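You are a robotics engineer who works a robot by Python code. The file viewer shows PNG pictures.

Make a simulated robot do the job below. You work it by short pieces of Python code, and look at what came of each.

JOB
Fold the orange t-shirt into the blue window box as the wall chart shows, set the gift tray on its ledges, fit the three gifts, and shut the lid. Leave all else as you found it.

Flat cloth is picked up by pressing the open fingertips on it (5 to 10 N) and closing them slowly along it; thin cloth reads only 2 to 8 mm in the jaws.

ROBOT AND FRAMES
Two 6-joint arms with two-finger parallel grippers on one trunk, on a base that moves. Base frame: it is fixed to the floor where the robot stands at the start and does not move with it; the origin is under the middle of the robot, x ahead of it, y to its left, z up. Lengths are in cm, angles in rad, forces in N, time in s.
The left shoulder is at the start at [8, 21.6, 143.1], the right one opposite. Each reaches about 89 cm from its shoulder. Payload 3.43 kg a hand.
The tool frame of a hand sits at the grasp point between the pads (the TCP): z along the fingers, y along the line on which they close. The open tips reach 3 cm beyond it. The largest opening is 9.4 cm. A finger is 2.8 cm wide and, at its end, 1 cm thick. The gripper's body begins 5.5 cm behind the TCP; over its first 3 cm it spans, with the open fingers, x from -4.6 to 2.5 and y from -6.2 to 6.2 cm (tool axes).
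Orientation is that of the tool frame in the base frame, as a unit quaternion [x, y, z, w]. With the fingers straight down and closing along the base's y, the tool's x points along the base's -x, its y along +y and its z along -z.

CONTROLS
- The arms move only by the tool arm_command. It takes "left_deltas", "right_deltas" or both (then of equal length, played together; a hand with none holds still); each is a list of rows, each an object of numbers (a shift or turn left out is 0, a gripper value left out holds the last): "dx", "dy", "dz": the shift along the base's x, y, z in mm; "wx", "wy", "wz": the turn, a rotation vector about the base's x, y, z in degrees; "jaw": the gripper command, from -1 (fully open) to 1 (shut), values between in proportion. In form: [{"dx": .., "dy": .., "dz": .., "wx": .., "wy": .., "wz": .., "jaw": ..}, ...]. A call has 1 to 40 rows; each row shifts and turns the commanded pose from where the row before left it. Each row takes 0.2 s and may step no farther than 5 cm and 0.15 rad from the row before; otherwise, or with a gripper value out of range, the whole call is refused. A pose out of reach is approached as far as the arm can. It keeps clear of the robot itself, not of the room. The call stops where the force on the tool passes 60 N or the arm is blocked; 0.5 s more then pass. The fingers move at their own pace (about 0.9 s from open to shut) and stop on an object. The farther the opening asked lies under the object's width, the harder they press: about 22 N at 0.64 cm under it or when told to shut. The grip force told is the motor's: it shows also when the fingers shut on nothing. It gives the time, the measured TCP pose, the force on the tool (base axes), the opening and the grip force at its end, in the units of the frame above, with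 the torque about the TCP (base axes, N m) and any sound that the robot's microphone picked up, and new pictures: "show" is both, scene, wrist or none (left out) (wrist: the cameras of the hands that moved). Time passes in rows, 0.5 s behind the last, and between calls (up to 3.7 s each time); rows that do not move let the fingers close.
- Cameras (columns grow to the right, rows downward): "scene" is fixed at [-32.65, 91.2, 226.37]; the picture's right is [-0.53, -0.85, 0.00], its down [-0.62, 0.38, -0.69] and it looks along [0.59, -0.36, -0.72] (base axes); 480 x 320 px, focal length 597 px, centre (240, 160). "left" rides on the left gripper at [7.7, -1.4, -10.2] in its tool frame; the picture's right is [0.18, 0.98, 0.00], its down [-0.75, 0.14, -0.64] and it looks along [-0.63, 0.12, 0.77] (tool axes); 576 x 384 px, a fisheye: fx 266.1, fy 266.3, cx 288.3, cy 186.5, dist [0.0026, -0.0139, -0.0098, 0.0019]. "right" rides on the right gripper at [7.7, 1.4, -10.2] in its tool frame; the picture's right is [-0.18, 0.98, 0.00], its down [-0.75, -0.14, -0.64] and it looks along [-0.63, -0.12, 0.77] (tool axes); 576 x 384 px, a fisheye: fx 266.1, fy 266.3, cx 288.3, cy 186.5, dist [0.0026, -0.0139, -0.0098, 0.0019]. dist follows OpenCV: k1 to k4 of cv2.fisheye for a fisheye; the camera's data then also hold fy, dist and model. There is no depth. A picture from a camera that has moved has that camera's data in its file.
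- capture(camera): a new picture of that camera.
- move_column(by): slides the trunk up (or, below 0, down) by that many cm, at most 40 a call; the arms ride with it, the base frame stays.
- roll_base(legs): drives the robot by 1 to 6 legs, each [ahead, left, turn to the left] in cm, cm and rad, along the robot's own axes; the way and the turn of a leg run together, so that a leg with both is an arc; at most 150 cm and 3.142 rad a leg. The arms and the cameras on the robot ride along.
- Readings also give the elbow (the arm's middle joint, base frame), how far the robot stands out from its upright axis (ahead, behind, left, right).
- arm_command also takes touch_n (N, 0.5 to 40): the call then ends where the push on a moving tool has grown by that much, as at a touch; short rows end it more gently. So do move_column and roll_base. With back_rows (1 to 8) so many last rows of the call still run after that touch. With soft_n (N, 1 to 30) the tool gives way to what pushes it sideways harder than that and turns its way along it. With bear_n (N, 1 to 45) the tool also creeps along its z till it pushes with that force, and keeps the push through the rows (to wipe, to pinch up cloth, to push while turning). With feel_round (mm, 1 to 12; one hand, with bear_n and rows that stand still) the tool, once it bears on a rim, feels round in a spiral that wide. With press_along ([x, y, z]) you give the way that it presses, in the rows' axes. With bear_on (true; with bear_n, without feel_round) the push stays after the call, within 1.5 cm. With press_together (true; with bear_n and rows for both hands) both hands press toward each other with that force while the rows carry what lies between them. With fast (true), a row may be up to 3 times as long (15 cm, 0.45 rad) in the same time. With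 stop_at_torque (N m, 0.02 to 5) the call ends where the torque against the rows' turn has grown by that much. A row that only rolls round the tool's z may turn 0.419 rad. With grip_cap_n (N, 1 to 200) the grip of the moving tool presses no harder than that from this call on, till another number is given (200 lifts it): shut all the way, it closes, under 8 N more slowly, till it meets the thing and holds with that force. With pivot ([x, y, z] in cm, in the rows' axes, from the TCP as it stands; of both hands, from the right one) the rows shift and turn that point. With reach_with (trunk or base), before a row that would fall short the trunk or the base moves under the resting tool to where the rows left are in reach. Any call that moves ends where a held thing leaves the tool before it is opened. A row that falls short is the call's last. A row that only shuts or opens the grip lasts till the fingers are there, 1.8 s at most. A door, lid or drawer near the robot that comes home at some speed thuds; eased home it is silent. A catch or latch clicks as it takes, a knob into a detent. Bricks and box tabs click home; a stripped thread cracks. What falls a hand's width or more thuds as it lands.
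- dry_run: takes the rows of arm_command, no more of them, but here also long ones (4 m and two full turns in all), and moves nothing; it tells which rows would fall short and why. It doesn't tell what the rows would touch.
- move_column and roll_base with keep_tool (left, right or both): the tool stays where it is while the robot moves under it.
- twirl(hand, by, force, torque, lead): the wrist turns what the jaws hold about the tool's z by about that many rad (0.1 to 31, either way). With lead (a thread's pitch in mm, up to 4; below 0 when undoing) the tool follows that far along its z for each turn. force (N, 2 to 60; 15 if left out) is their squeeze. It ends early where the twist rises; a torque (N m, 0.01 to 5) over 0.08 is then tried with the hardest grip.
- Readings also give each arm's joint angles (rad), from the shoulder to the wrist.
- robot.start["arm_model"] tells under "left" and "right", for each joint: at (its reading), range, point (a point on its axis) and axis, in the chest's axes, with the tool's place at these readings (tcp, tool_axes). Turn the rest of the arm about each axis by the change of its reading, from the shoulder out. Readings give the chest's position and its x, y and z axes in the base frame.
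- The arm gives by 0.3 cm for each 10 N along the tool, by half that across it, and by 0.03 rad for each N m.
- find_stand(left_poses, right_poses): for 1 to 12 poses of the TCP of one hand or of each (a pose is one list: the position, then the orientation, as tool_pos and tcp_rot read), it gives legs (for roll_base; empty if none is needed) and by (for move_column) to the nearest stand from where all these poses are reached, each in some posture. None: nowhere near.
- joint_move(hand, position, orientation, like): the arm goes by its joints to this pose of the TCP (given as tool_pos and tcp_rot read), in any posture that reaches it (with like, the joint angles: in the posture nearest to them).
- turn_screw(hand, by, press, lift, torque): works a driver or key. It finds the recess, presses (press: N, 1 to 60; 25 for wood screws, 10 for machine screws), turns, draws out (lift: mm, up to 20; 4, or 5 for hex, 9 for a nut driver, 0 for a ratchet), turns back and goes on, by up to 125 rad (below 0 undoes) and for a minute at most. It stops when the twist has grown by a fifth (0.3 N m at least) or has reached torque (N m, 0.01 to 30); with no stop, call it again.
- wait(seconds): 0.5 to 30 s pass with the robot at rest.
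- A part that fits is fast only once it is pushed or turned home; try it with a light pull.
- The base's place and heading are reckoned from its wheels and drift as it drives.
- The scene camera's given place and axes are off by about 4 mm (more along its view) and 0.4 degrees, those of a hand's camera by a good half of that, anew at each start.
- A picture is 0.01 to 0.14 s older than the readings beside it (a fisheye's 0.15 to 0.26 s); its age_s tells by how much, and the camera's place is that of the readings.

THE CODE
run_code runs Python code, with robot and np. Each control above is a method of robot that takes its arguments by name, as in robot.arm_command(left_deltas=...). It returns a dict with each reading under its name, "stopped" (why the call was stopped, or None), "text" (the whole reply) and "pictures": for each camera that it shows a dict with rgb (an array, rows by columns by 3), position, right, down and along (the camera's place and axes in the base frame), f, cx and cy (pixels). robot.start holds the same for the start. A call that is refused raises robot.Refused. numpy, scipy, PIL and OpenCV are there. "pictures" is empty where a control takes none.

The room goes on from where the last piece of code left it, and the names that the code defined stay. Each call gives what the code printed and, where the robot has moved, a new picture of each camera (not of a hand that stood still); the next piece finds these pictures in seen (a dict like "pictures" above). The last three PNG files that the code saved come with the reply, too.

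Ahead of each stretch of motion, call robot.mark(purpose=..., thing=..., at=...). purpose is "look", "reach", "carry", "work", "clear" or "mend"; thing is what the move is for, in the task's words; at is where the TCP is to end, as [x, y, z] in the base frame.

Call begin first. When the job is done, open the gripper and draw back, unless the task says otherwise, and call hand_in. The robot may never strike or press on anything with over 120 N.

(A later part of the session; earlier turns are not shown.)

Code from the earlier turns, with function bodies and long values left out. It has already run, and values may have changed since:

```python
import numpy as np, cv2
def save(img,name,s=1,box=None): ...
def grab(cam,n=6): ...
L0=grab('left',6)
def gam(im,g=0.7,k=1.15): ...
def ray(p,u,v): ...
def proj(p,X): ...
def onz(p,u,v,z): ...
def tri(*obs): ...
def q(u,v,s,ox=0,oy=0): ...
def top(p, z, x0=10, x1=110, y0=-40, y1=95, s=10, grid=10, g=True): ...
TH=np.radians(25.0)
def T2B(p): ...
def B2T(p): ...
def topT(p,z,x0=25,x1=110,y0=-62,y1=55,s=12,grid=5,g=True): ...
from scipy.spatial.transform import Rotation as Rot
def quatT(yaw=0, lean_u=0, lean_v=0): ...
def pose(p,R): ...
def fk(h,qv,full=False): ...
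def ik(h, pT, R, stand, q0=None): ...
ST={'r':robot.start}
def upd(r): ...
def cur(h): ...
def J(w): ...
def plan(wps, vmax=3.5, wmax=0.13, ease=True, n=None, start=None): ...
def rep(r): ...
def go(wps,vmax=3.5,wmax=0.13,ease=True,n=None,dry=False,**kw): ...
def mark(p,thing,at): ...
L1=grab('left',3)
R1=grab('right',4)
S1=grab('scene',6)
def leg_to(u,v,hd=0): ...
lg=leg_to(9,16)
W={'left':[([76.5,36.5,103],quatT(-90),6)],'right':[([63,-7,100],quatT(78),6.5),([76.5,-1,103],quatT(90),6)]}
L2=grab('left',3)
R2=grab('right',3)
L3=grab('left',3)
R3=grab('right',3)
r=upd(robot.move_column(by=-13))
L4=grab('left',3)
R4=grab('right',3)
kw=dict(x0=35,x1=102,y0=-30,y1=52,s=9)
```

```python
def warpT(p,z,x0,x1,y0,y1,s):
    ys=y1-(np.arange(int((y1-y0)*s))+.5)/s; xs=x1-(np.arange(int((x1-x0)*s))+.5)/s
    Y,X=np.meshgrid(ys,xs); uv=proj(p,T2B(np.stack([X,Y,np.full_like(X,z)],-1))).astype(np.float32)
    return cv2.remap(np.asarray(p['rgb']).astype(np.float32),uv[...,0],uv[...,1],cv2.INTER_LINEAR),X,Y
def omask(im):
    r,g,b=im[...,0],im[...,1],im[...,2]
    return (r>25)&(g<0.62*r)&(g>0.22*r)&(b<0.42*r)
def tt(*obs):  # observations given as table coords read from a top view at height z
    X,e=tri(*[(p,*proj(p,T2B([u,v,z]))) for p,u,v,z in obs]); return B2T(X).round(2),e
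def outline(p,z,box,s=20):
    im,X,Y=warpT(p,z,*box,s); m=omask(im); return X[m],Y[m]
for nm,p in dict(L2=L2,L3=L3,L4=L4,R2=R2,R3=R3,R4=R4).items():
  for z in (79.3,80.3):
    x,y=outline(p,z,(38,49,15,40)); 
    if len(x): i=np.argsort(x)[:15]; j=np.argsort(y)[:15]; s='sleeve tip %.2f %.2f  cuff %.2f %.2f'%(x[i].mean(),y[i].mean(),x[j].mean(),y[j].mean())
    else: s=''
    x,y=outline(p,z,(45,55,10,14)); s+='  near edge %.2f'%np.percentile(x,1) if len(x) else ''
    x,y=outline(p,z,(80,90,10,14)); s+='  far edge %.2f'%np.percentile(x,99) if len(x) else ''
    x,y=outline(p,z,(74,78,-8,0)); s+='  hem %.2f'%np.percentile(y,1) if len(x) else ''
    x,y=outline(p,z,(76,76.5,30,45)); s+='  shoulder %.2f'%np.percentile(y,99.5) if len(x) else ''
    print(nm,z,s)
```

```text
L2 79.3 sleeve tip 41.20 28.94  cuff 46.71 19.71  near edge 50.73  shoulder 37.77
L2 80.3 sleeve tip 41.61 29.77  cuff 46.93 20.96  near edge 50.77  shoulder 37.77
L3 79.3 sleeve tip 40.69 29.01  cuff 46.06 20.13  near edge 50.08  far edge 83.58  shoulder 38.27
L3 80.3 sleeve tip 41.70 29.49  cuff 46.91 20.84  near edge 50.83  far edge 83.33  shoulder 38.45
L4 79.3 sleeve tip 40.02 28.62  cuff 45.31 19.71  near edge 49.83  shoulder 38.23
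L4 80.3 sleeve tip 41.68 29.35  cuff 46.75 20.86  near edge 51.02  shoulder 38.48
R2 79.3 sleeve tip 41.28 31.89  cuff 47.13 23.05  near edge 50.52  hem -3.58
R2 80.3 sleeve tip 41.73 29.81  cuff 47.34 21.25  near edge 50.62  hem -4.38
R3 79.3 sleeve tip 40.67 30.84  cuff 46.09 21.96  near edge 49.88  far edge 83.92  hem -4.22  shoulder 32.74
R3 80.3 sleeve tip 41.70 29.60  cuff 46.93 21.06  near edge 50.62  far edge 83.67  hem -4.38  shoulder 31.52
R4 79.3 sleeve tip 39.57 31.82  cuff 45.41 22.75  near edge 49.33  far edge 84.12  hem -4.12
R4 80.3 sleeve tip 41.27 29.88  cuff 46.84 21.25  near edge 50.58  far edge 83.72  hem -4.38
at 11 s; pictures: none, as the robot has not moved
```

```python
ZT=80.0
mark('reach','orange t-shirt',[76.1,35.7,83.3])
r=go({'left':[([76.1,35.7,83.7],quatT(-90),5.5)],'right':[([76.1,-2.4,83.7],quatT(90),5.5)]},vmax=2)
def bear(hands,n=7,rows=4,**kw):
    r=upd(robot.arm_command(**{h+'_deltas':[{'dx':0.0}]*rows for h in hands},bear_n=n,**kw));rep(r);return r
def pinch(hands,w0,n=7,steps=8,pre=3,**kw):
    rows=[{'dx':0.0}]*pre+[{'jaw':J(w)} for w in np.linspace(w0,0,steps+1)[1:]]+[{'jaw':1.0}]*2
    r=upd(robot.arm_command(**{h+'_deltas':rows for h in hands},bear_n=n,**kw));rep(r);return r
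mark('work','orange t-shirt',[76.1,35.7,83.2])
r=pinch(['left','right'],5.5,pre=4)
```

```text
left T [76.09 35.7  83.54] z [-0.  0. -1.] y [ 1.  0. -0.] F [-1.   0.4  1. ] w 5.4 g 0.1 q [-0.    0.72  0.    0.92 -0.   -1.64 -1.55]
right T [76.08 -2.41 83.64] z [-0.  0. -1.] y [-1.  0.  0.] F [ 0.7 -0.4 -0.8] w 5.51 g 0.1 q [-0.08  0.77  0.    0.84  0.   -1.61 -1.51]
base T [ 9.1 15.9] -0.9 chest z 130.13 t 12.6 out [72.0, 39.0, 34.0, 36.0]
  > left joints allow a turn about the tool's z of: [1.396, -4.538]
  > right joints allow a turn about the tool's z of: [4.363, -1.396]
left T [75.99 35.69 83.23] z [ 0. -0. -1.] y [1. 0. 0.] F [-1.6  1.2  7. ] w 0.65 g 4.5 q [-0.    0.73  0.    0.9   0.   -1.63 -1.55]
right T [76.15 -2.43 83.32] z [ 0. -0. -1.] y [-1.  0. -0.] F [ 1.  -1.1  7.2] w 0.42 g 22.4 q [-0.08  0.77  0.    0.82  0.   -1.59 -1.51]
base T [ 9.1 15.9] -0.9 chest z 130.14 t 23.0 out [72.0, 39.0, 34.0, 36.0]
  > left joints allow a turn about the tool's z of: [1.396, -4.538]
  > right joints allow a turn about the tool's z of: [4.363, -1.396]
at 23 s; pictures: scene, right, left
```

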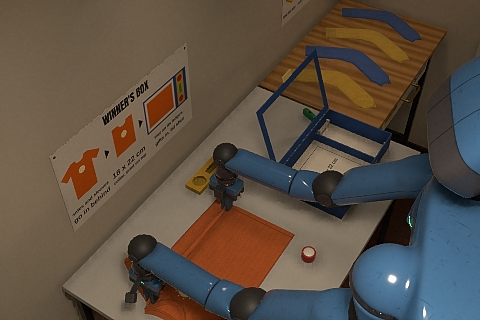

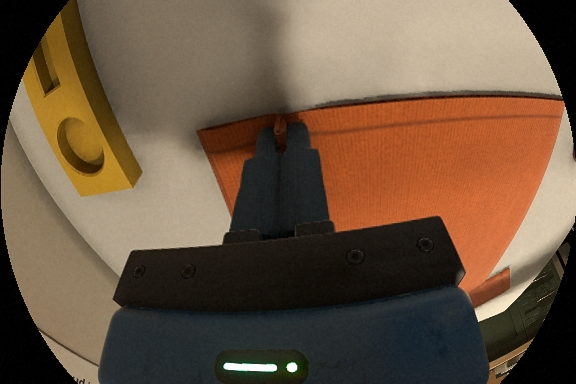

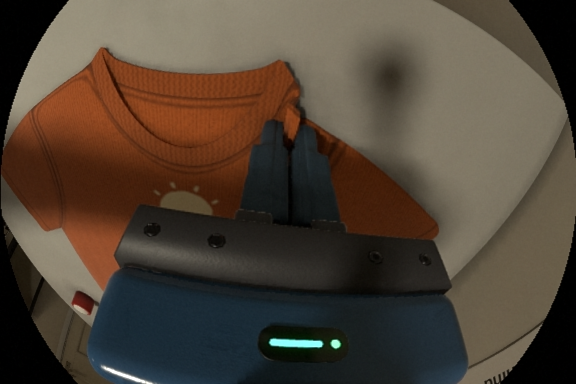

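```python
L5=grab('left',3);R5=grab('right',3);S5=grab('scene',4)
save(np.hstack([gam(L5['rgb'][20:230,150:440]),gam(R5['rgb'][20:230,150:440])]),'a.png',2.6)
save(topT(S5,80.3,x0=35,x1=102,y0=-30,y1=52,s=14),'ts.png')
STAND=(9.1,15.9,-0.9,130.1)
def chk(h,p,R,stand=None,q0=None):
    qq,e=ik(h,p,R,stand or STAND,q0 if q0 is not None else ST['r'][h+'_joint angles']); 
    stand=stand or STAND
    P,Rt,pts=fk(h,qq,True); Rc=Rot.from_euler('z',np.radians(stand[2])).as_matrix(); c=np.array([stand[0],stand[1],stand[3]])
    print(h,np.round(p,1),qq,round(e,2),'elbow',(Rc@pts[3]+c).round(0),'wrist',(Rc@pts[5]+c).round(0))
for p,l in (([74,35.7,95],15),([76,35.7,108],35),([84,35.7,117],45),([86,35.7,116],45),([70,35.7,100],40),([60,35.7,90],40),([52,35.7,83],40)):
    chk('left',p,quatT(-90,l))
```

```text
left [74.  35.7 95. ] [-0.02  0.56  0.    1.56 -0.01 -1.86 -1.54] 0.0 elbow [ 40.  37. 101.] wrist [ 69.  36. 115.]
left [ 76.   35.7 108. ] [-0.02  0.61  0.    1.84 -0.02 -1.84 -1.55] 0.0 elbow [ 41.  37. 103.] wrist [ 64.  36. 125.]
left [ 84.   35.7 117. ] [-0.02  0.84  0.    1.63 -0.02 -1.69 -1.55] 0.0 elbow [ 47.  36. 109.] wrist [ 69.  36. 131.]
left [ 86.   35.7 116. ] [-0.01  0.87  0.    1.54 -0.02 -1.62 -1.55] 0.0 elbow [ 47.  36. 109.] wrist [ 71.  36. 130.]
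left [ 70.   35.7 100. ] [-0.03  0.29  0.    2.04 -0.03 -1.64 -1.54] 0.0 elbow [31. 37. 96.] wrist [ 57.  36. 116.]
left [60.  35.7 90. ] [-0.04 -0.11  0.    2.18 -0.04 -1.37 -1.52] 0.0 elbow [17. 37. 94.] wrist [ 47.  36. 106.]
left [52.  35.7 83. ] [-0.06 -0.39  0.    2.19 -0.05 -1.1  -1.49] 0.0 elbow [ 7. 38. 95.] wrist [39. 36. 99.]
at 23 s; pictures: a.png, ts.png
```

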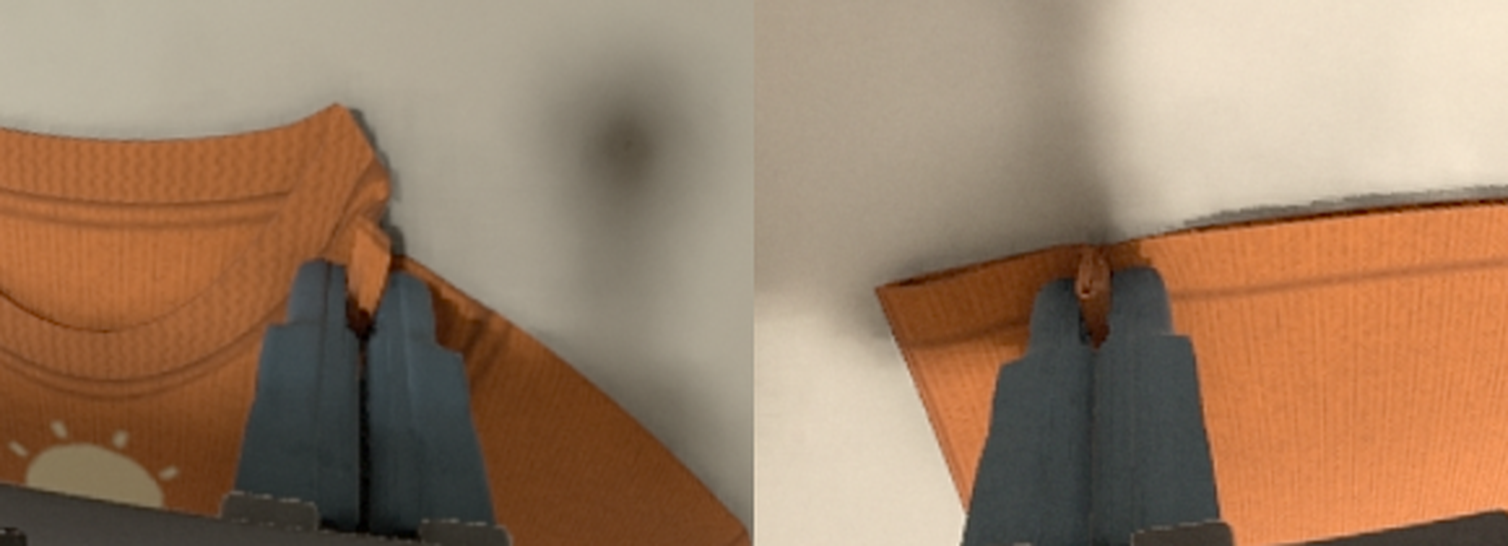

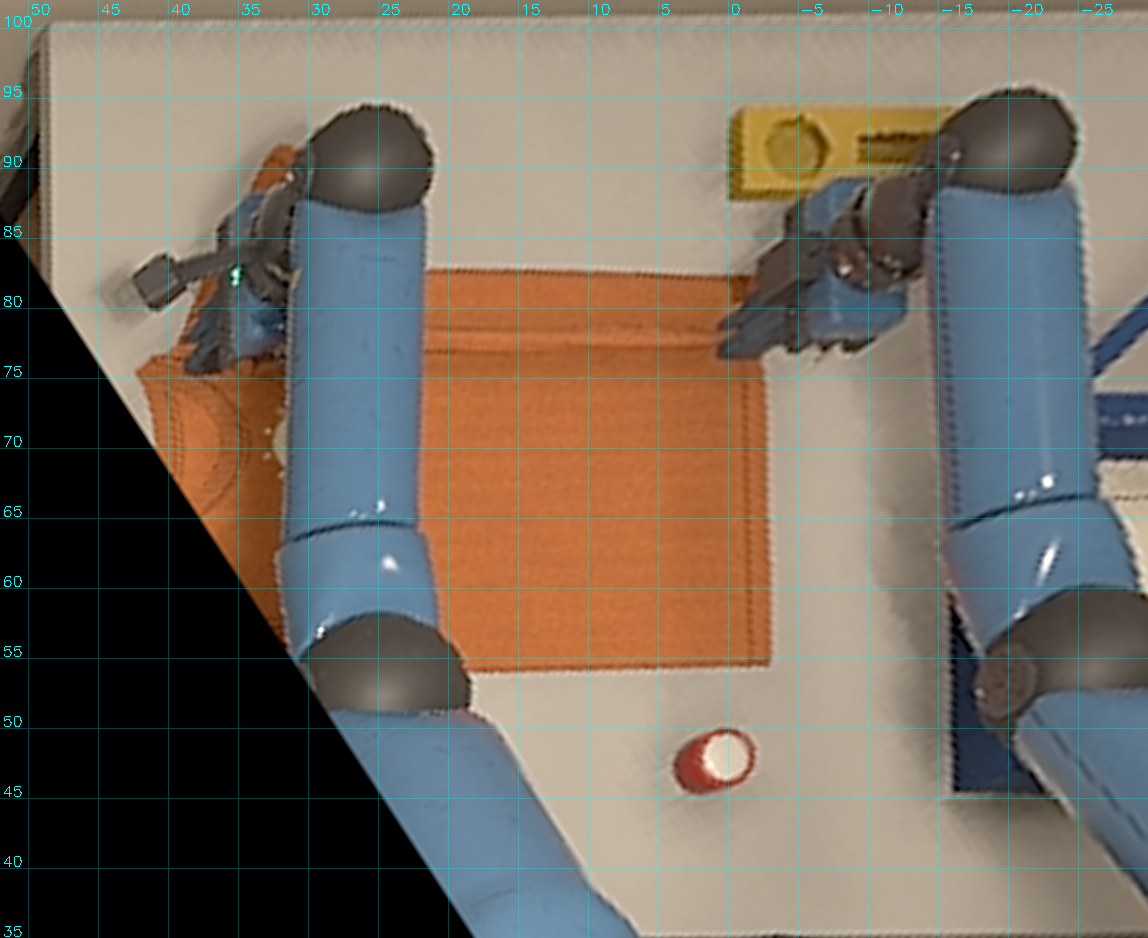

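```python
def both(path,vl,vr,yl=-90,yr=90):
    return {'left':[([u,vl,z],quatT(yl,l)) for u,z,l in path],'right':[([u,vr,z],quatT(yr,l)) for u,z,l in path]}
W=both([(75.5,88,3),(74.5,97,18),(78,109,36),(87,117,45)],35.8,-2.5)
go(W,vmax=2.5,dry=True)
mark('work','orange t-shirt',[87,35.8,117])
rows=plan(W,vmax=2.5)
for k in rows:
    for rw in rows[k]: rw['jaw']=1.0
r=upd(robot.arm_command(**rows));rep(r)
S6=grab('scene',4);save(gam(S6['rgb']),'s.png',3)
```

```text
18 rows every row is in reach
left T [ 87.06  35.81 116.49] z [ 0.7   0.   -0.71] y [ 0.71 -0.    0.7 ] F [ 0.4  2.5 -1.7] w 0.53 g 2.4 q [-0.    0.9   0.    1.48 -0.02 -1.6  -1.56]
right T [ 86.95  -2.55 116.51] z [ 0.7  -0.   -0.71] y [-0.71 -0.01 -0.7 ] F [-1.3 -2.1 -1.9] w 0.42 g 22.2 q [-0.08  0.92  0.    1.44 -0.04 -1.58 -1.53]
base T [ 9.1 15.9] -0.9 chest z 130.13 t 27.1 out [81.0, 39.0, 34.0, 36.0]
  > left joints allow a turn about the tool's z of: [1.396, -4.538]
  > right joints allow a turn about the tool's z of: [4.538, -1.396]
at 29 s; pictures: scene, right, left, s.png
```

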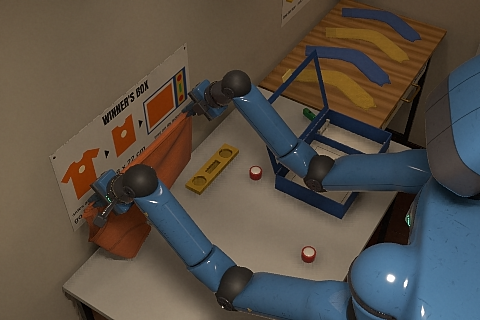

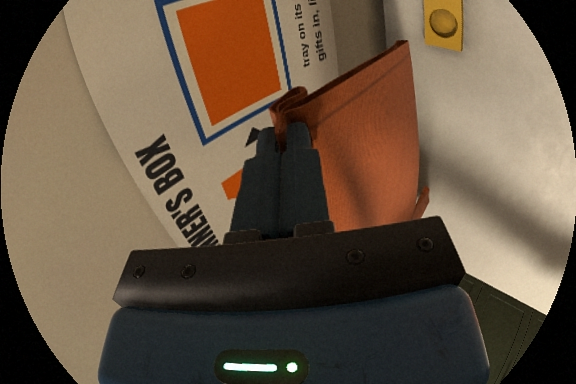

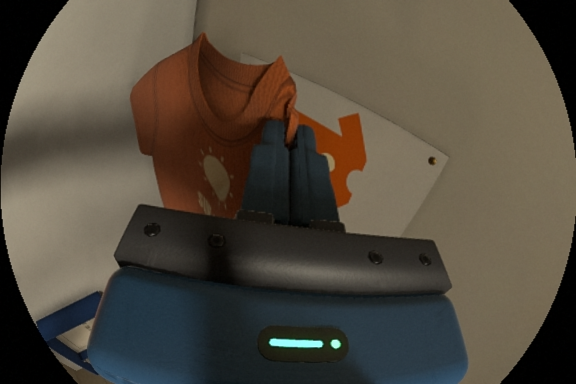

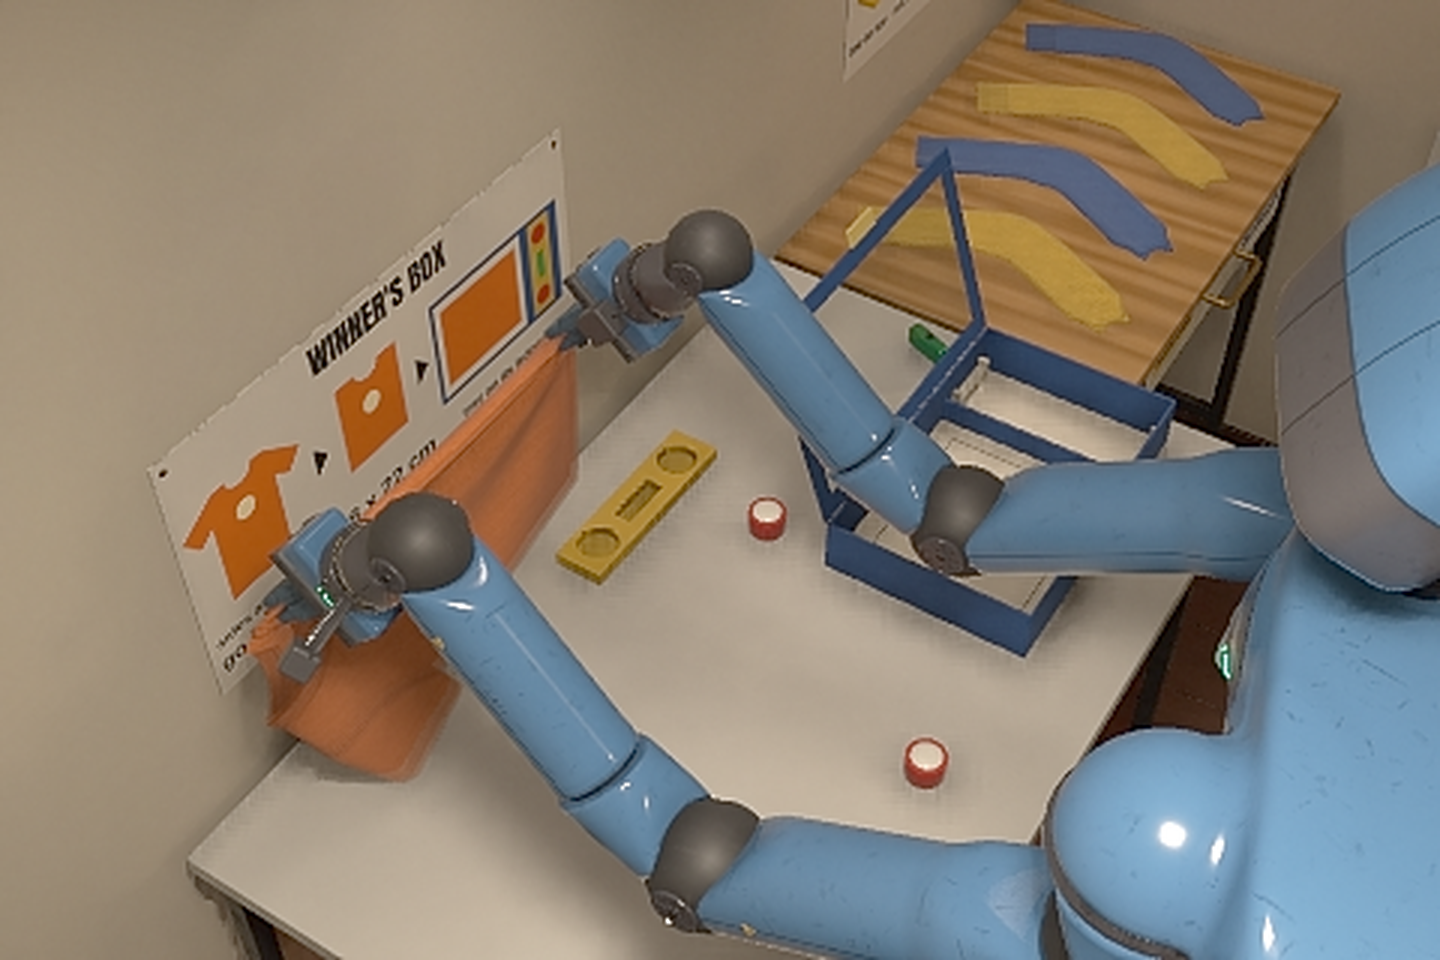

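```python
L6=grab('left',3);R6=grab('right',3);S6=grab('scene',4)
save(gam(S6['rgb']),'s.png',6,(60,80,240,290))
save(np.hstack([gam(L6['rgb'][0:260,100:440]),gam(R6['rgb'][0:260,190:500])]),'a.png',2.4)
```

```text
at 30 s; pictures: s.png, a.png
```

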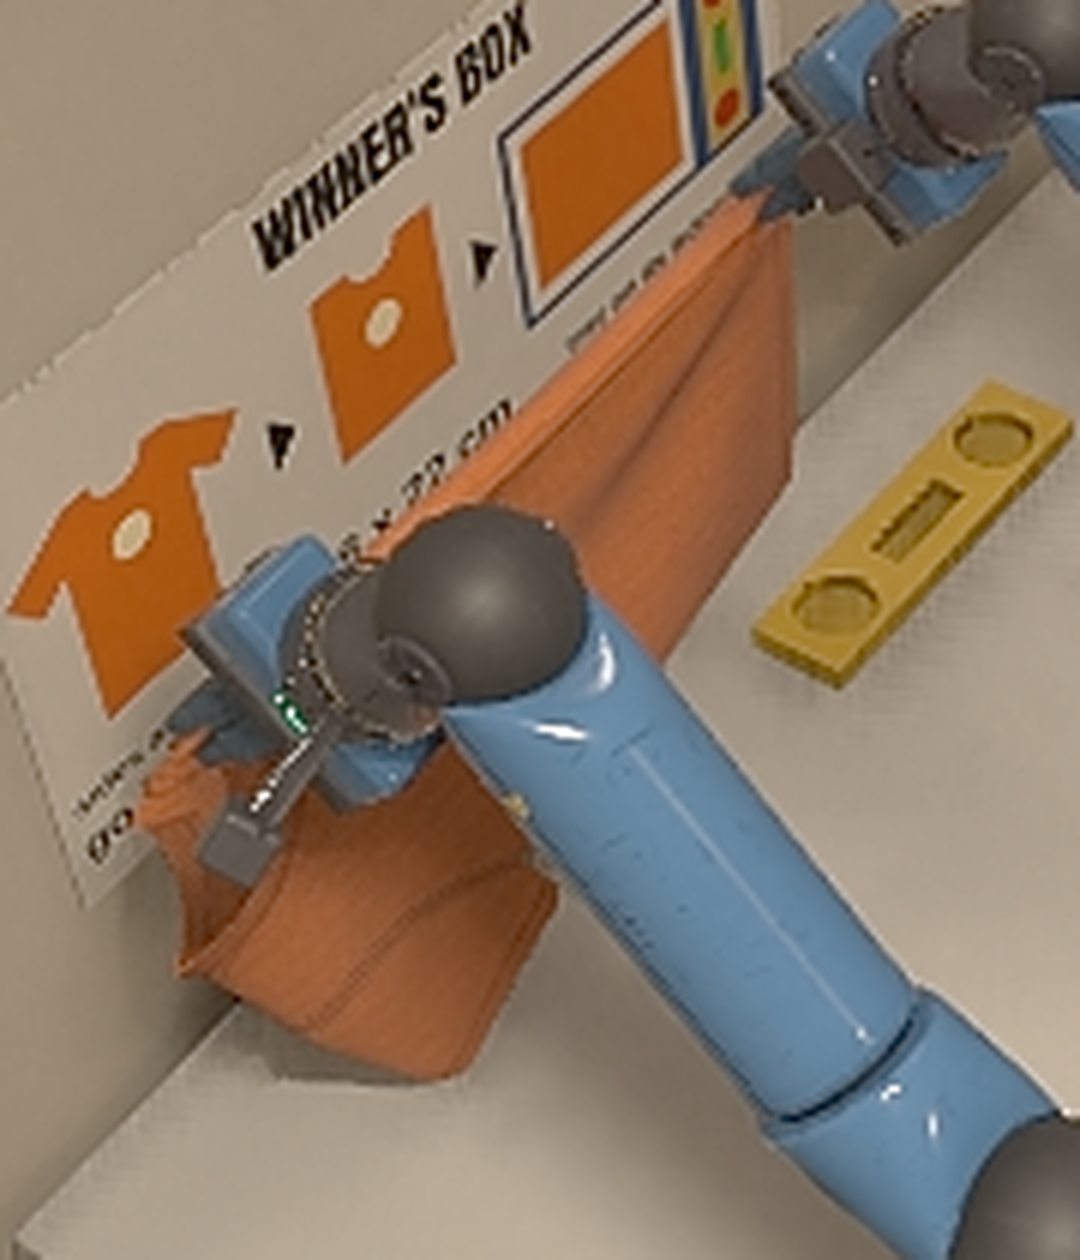

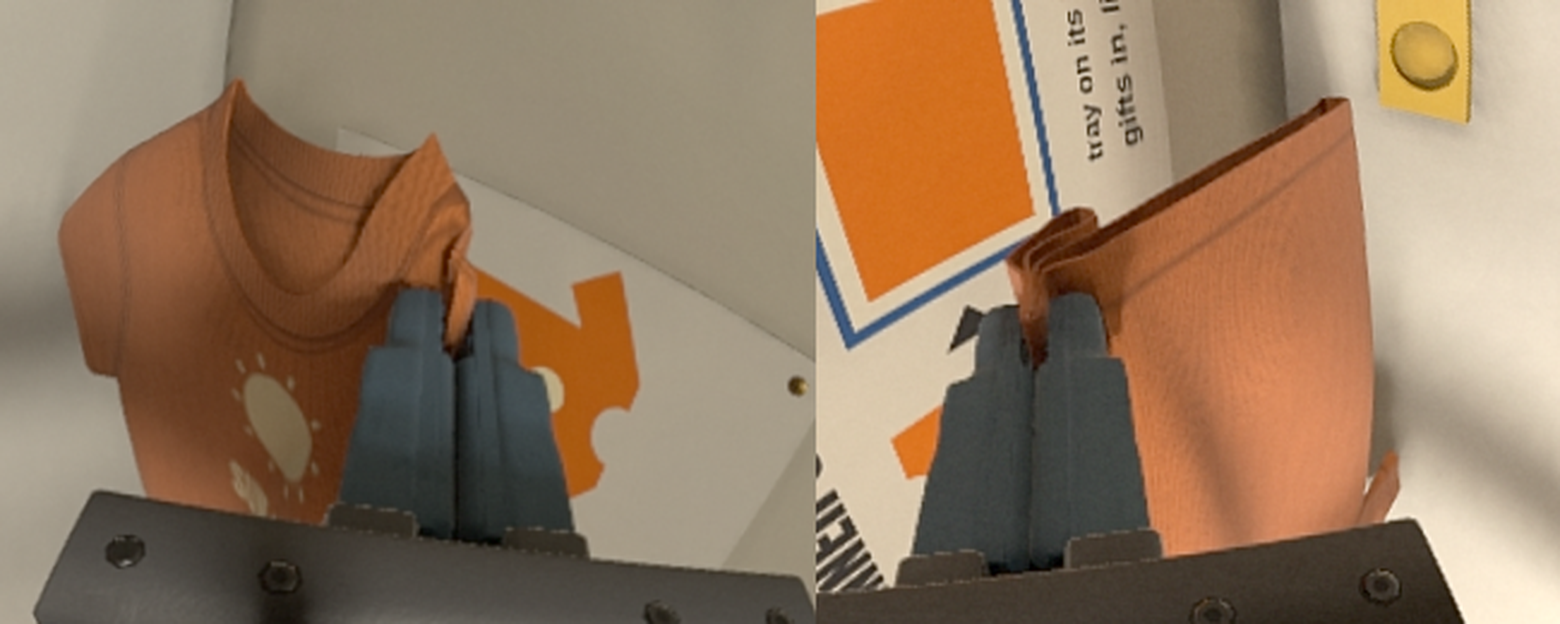

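```python
X,e=tri((S6,*q(452,1078,6,60,80)),(L6,*q(60,235,2.4,100,0)),(R6,*q(1395-816,455,2.4,190,0)));print(B2T(X),e)
X,e=tri((S6,*q(452,1078,6,60,80)),(L6,*q(60,235,2.4,100,0)));print(B2T(X),e)
X,e=tri((S6,*q(558,900,6,60,80)),(L6,*q(88,372,2.4,100,0)));print(B2T(X),e)
X,e=tri((S6,*q(793,475,6,60,80)),(R6,*q(1348-816,100,2.4,190,0)));print(B2T(X),e)
```

```text
[89.03 27.99 78.46] [1.73, 1.64, 0.26]
[87.13 30.19 83.59] [1.47, 1.47]
[85.5  24.23 91.69] [0.78, 0.78]
[91.91 -3.93 90.51] [0.89, 0.89]
at 30 s; pictures: none, as the robot has not moved
```

```python
W={'left':[([92.5,35.3,117],quatT(-90,45)),([88,34.8,113.8],quatT(-90,45)),([78,34.3,106.8],quatT(-90,41))],
   'right':[([92.5,-3.0,117],quatT(90,45)),([88,-3.5,113.8],quatT(90,45)),([78,-4.0,106.8],quatT(90,41))]}
go(W,vmax=1.8,dry=True)
mark('work','orange t-shirt',[54.3,34.3,83.9])
r=go(W,vmax=1.8)
L7=grab('left',2);R7=grab('right',2);S7=grab('scene',3)
save(gam(S7['rgb']),'s.png',5,(60,80,300,320))
```

```text
15 rows every row is in reach
left T [ 77.98  34.25 106.8 ] z [ 0.66 -0.   -0.75] y [ 0.75 -0.    0.66] F [-0.6  1.5 -2.1] w 0.53 g 2.4 q [-0.04  0.57  0.    1.82 -0.04 -1.67 -1.53]
right T [ 77.98  -3.9  106.83] z [ 0.66 -0.   -0.75] y [-0.75  0.   -0.66] F [ 1.  -0.2 -2.3] w 0.42 g 22.8 q [-0.06  0.59  0.    1.78 -0.03 -1.66 -1.54]
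base T [ 9.1 15.9] -0.9 chest z 130.13 t 33.7 out [72.0, 39.0, 34.0, 36.0]
  > left joints allow a turn about the tool's z of: [1.396, -4.538]
  > right joints allow a turn about the tool's z of: [4.538, -1.396]
at 34 s; pictures: scene, right, left, s.png
```

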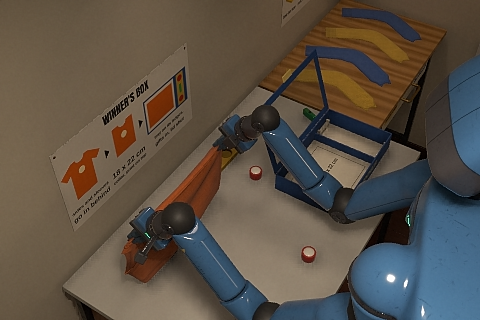

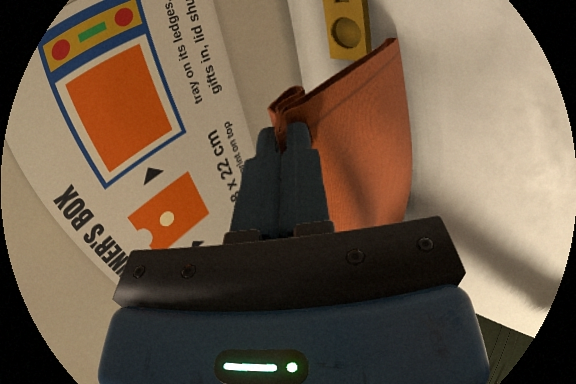

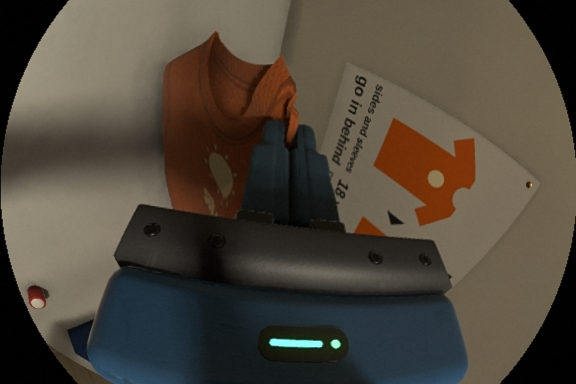

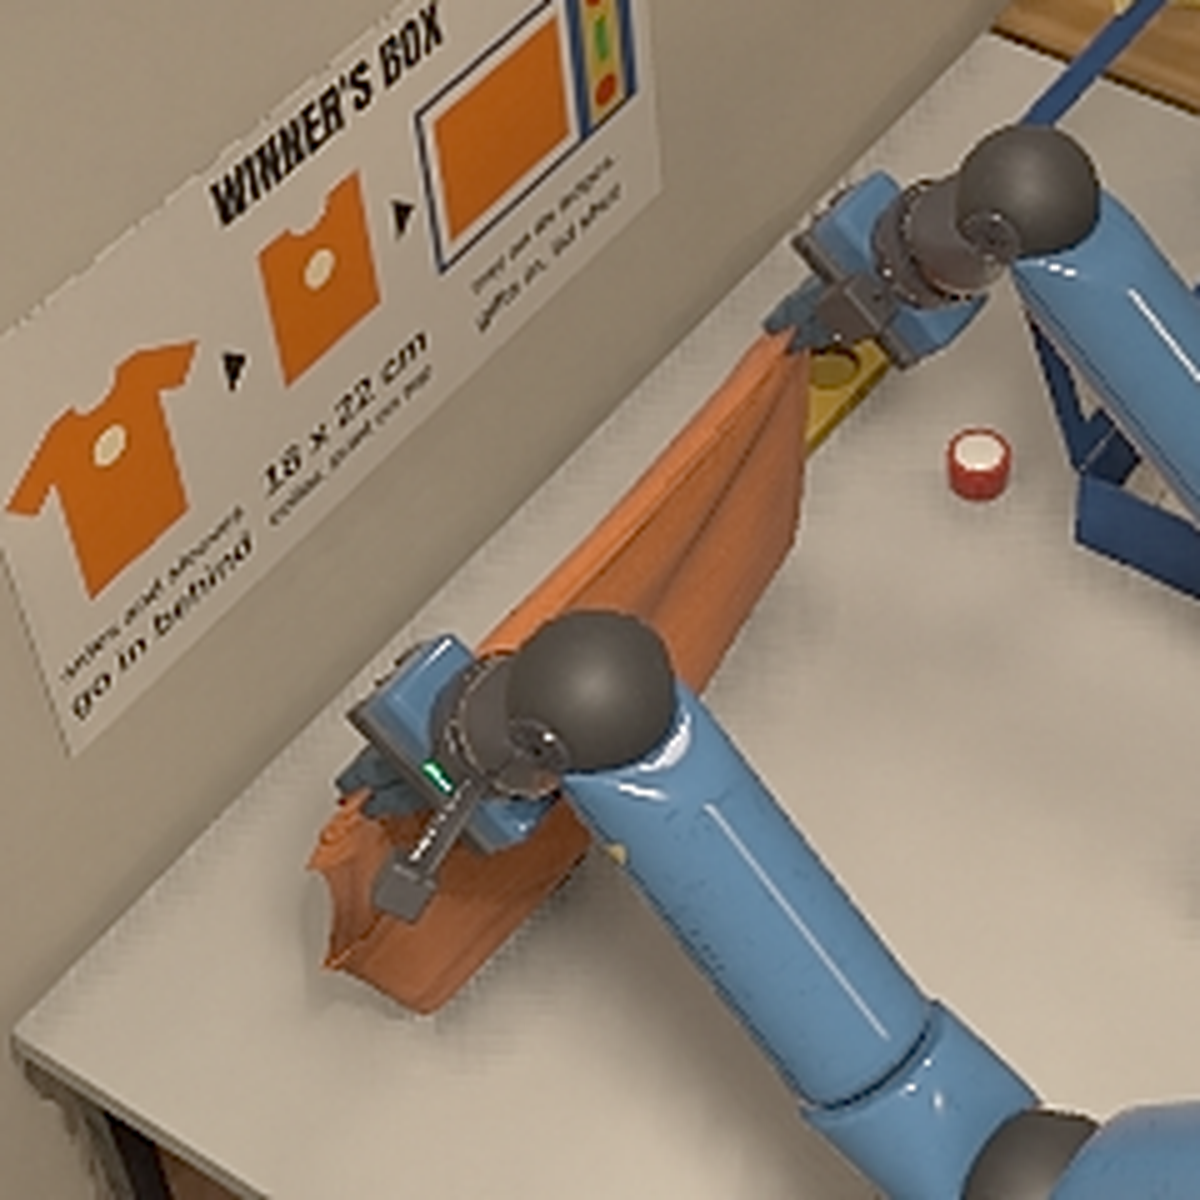

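```python
W=both([(71.5,102.3,38),(63,94.3,32),(56.8,87,27),(54.3,84.0,25)],34.3,-4.0)
go(W,vmax=2,dry=True)
r=go(W,vmax=2)
L8=grab('left',2);R8=grab('right',2);S8=grab('scene',3)
save(topT(S8,80.6,x0=35,x1=102,y0=-30,y1=52,s=14),'ts.png')
save(np.hstack([gam(L8['rgb']),gam(R8['rgb'])]),'a.png',1.4)
```

```text
19 rows every row is in reach
left T [54.26 34.4  83.99] z [ 0.42 -0.   -0.91] y [0.91 0.   0.42] F [-0.1  2.1 -0.5] w 0.53 g 1.8 q [-0.07 -0.17  0.    2.13 -0.04 -1.53 -1.48]
right T [54.26 -3.98 83.96] z [ 0.43  0.   -0.9 ] y [-0.9  -0.   -0.43] F [-0.9 -1.3 -1.7] w 0.42 g 21.5 q [-0.09 -0.15  0.    2.11 -0.03 -1.52 -1.51]
base T [ 9.1 15.9] -0.9 chest z 130.13 t 38.6 out [48.0, 39.0, 34.0, 36.0]
  > left joints allow a turn about the tool's z of: [1.396, -4.363]
  > right joints allow a turn about the tool's z of: [4.363, -1.396]
at 39 s; pictures: scene, right, left, ts.png, a.png
```

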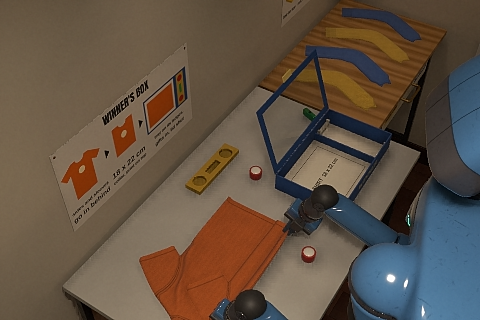

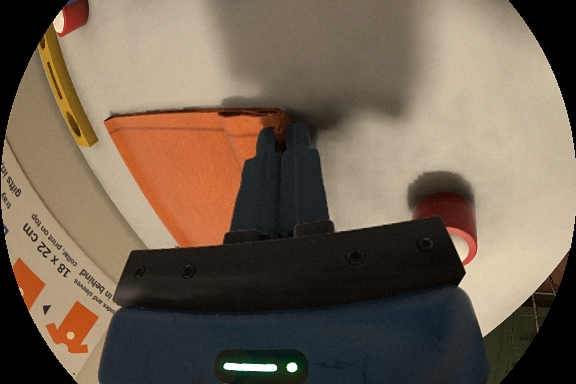

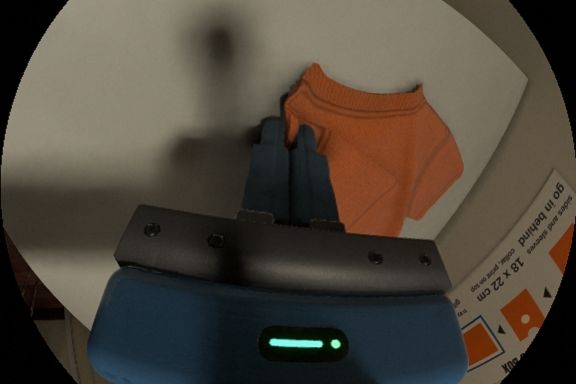

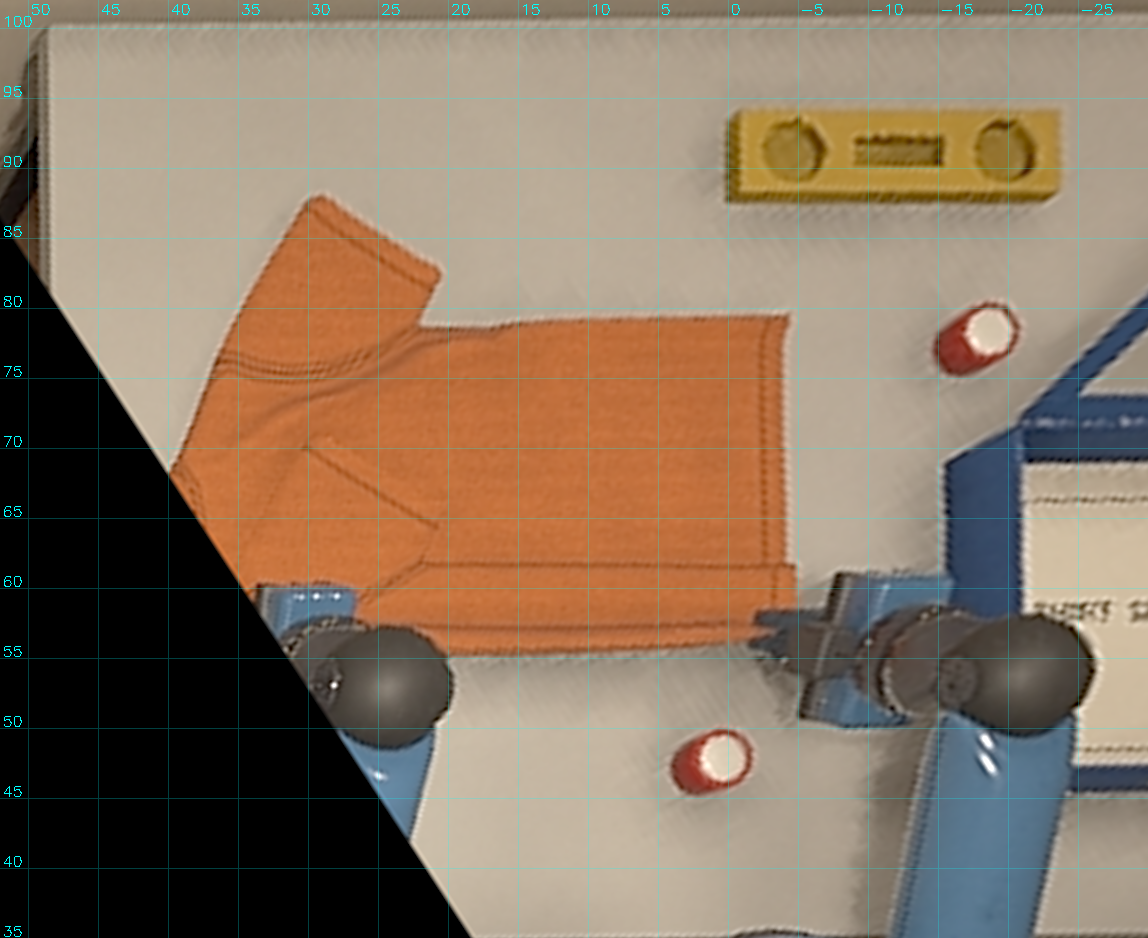

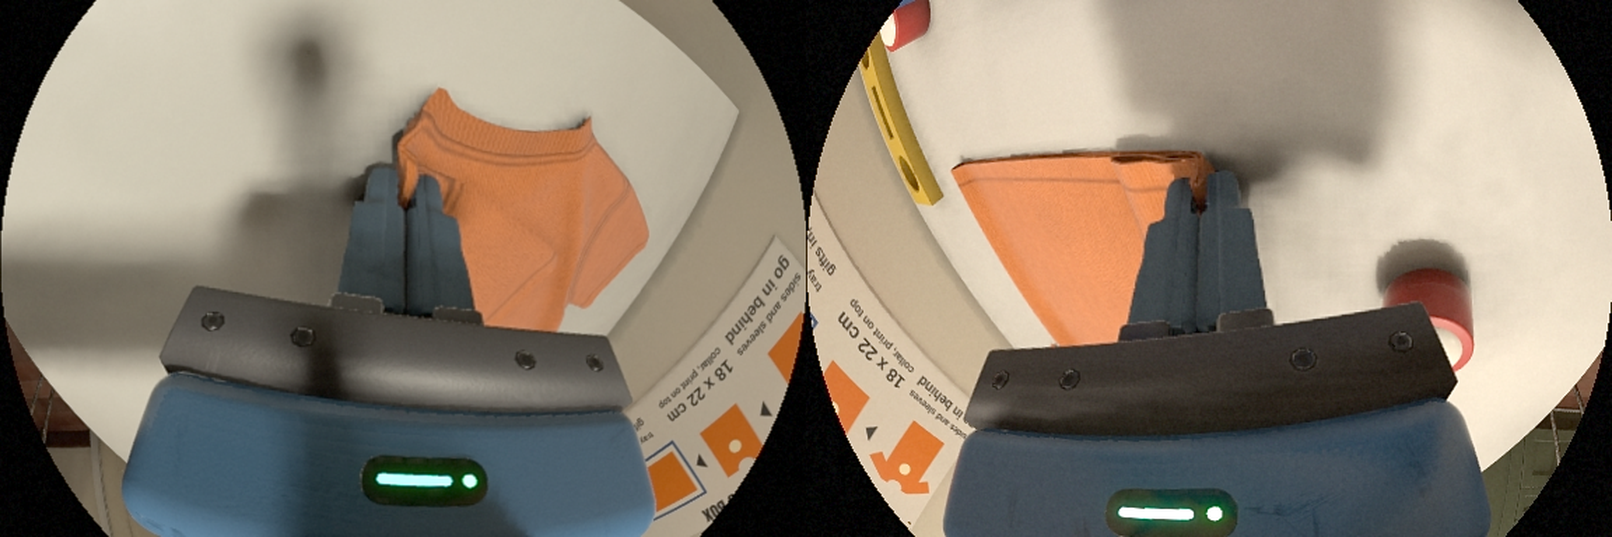

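```python
mark('clear','orange t-shirt',[53,34.3,88])
r=upd(robot.arm_command(left_deltas=[{'jaw':J(2.8)},{'dx':0.0}],right_deltas=[{'jaw':J(2.8)},{'dx':0.0}]))
W={'left':[([52.8,34.5,86.5],quatT(-90,25),3.2),([55,34,91],quatT(-90,20),4.5),([78,30.5,93],quatT(-90,0),4.5)],
   'right':[([52.8,-4.2,86.5],quatT(90,25),3.2),([55,-3.5,91],quatT(90,20),4),([71.3,0.4,93],quatT(90,0),4)]}
go(W,vmax=3,dry=True)
mark('reach','orange t-shirt',[83,26.5,93])
r=go(W,vmax=3)
L9=grab('left',2);R9=grab('right',2);S9=grab('scene',3)
r=upd(robot.roll_base(legs=[leg_to(14,12,-0.9)]));rep(r)
L10=grab('left',3);R10=grab('right',3);S10=grab('scene',3)
kw=dict(x0=45,x1=95,y0=-12,y1=46,s=13)
save(np.vstack([np.hstack([topT(L9,80.6,**kw),topT(R9,80.6,**kw)]),np.hstack([topT(L10,80.6,**kw),topT(R10,80.6,**kw)])]),'a.png')
save(topT(S10,80.6,x0=35,x1=102,y0=-30,y1=52,s=14),'ts.png')
```

```text
13 rows left hand would fall short: row 8 (row 8: joint 5 at its end (1 is at the shoulder); short by 1.7 cm and 0.035 rad; another posture of the arm reaches the last pose; with reach_with the robot looks for a place from which the rows are in reach)
right hand would fall short: row 8, 9 (row 8: joint 5 at its end (1 is at the shoulder); short by 1.7 cm and 0.035 rad; another posture of the arm reaches the last pose; with reach_with the robot looks for a place from which the rows are in reach)
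left T [62.51 32.69 92.23] z [ 0.2   0.   -0.98] y [0.98 0.   0.2 ] F [-0.6  2.4 -0.2] w 4.56 g 0.1 q [-0.09  0.28  0.    1.93 -0.02 -2.01 -1.48]
right T [60.55 -2.   92.27] z [ 0.21  0.   -0.98] y [-0.98 -0.   -0.21] F [-0.  -2.  -2.3] w 4.03 g 0.0 q [-0.12  0.24  0.    1.98 -0.02 -2.01 -1.48]
base T [ 9.1 15.9] -0.9 chest z 130.13 t 41.9 out [57.0, 39.0, 34.0, 36.0]
  > left hand out of reach, approached as far as the arm can: row 8 (row 8: joint 5 at its end (1 is at the shoulder); short by 1.7 cm and 0.035 rad)
  > right hand out of reach, approached as far as the arm can: row 8 (row 8: joint 5 at its end (1 is at the shoulder); short by 1.7 cm and 0.035 rad)
  > left joints allow a turn about the tool's z of: [1.396, -4.363]
  > right joints allow a turn about the tool's z of: [4.363, -1.396]
left T [67.26 28.95 92.21] z [ 0.2   0.   -0.98] y [0.98 0.   0.2 ] F [-0.9  1.4 -1.2] w 4.56 g 0.1 q [-0.09  0.28  0.    1.93 -0.03 -2.01 -1.48]
right T [65.3  -5.8  92.19] z [ 0.22  0.01 -0.98] y [-0.98 -0.   -0.22] F [-1.2 -2.   0.7] w 4.03 g 0.1 q [-0.12  0.24  0.    1.98 -0.02 -2.01 -1.48]
base T [13.6 12. ] -0.8 chest z 130.13 t 43.6 out [57.0, 38.0, 33.0, 36.0]
at 44 s; pictures: scene, right, left, a.png, ts.png
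```

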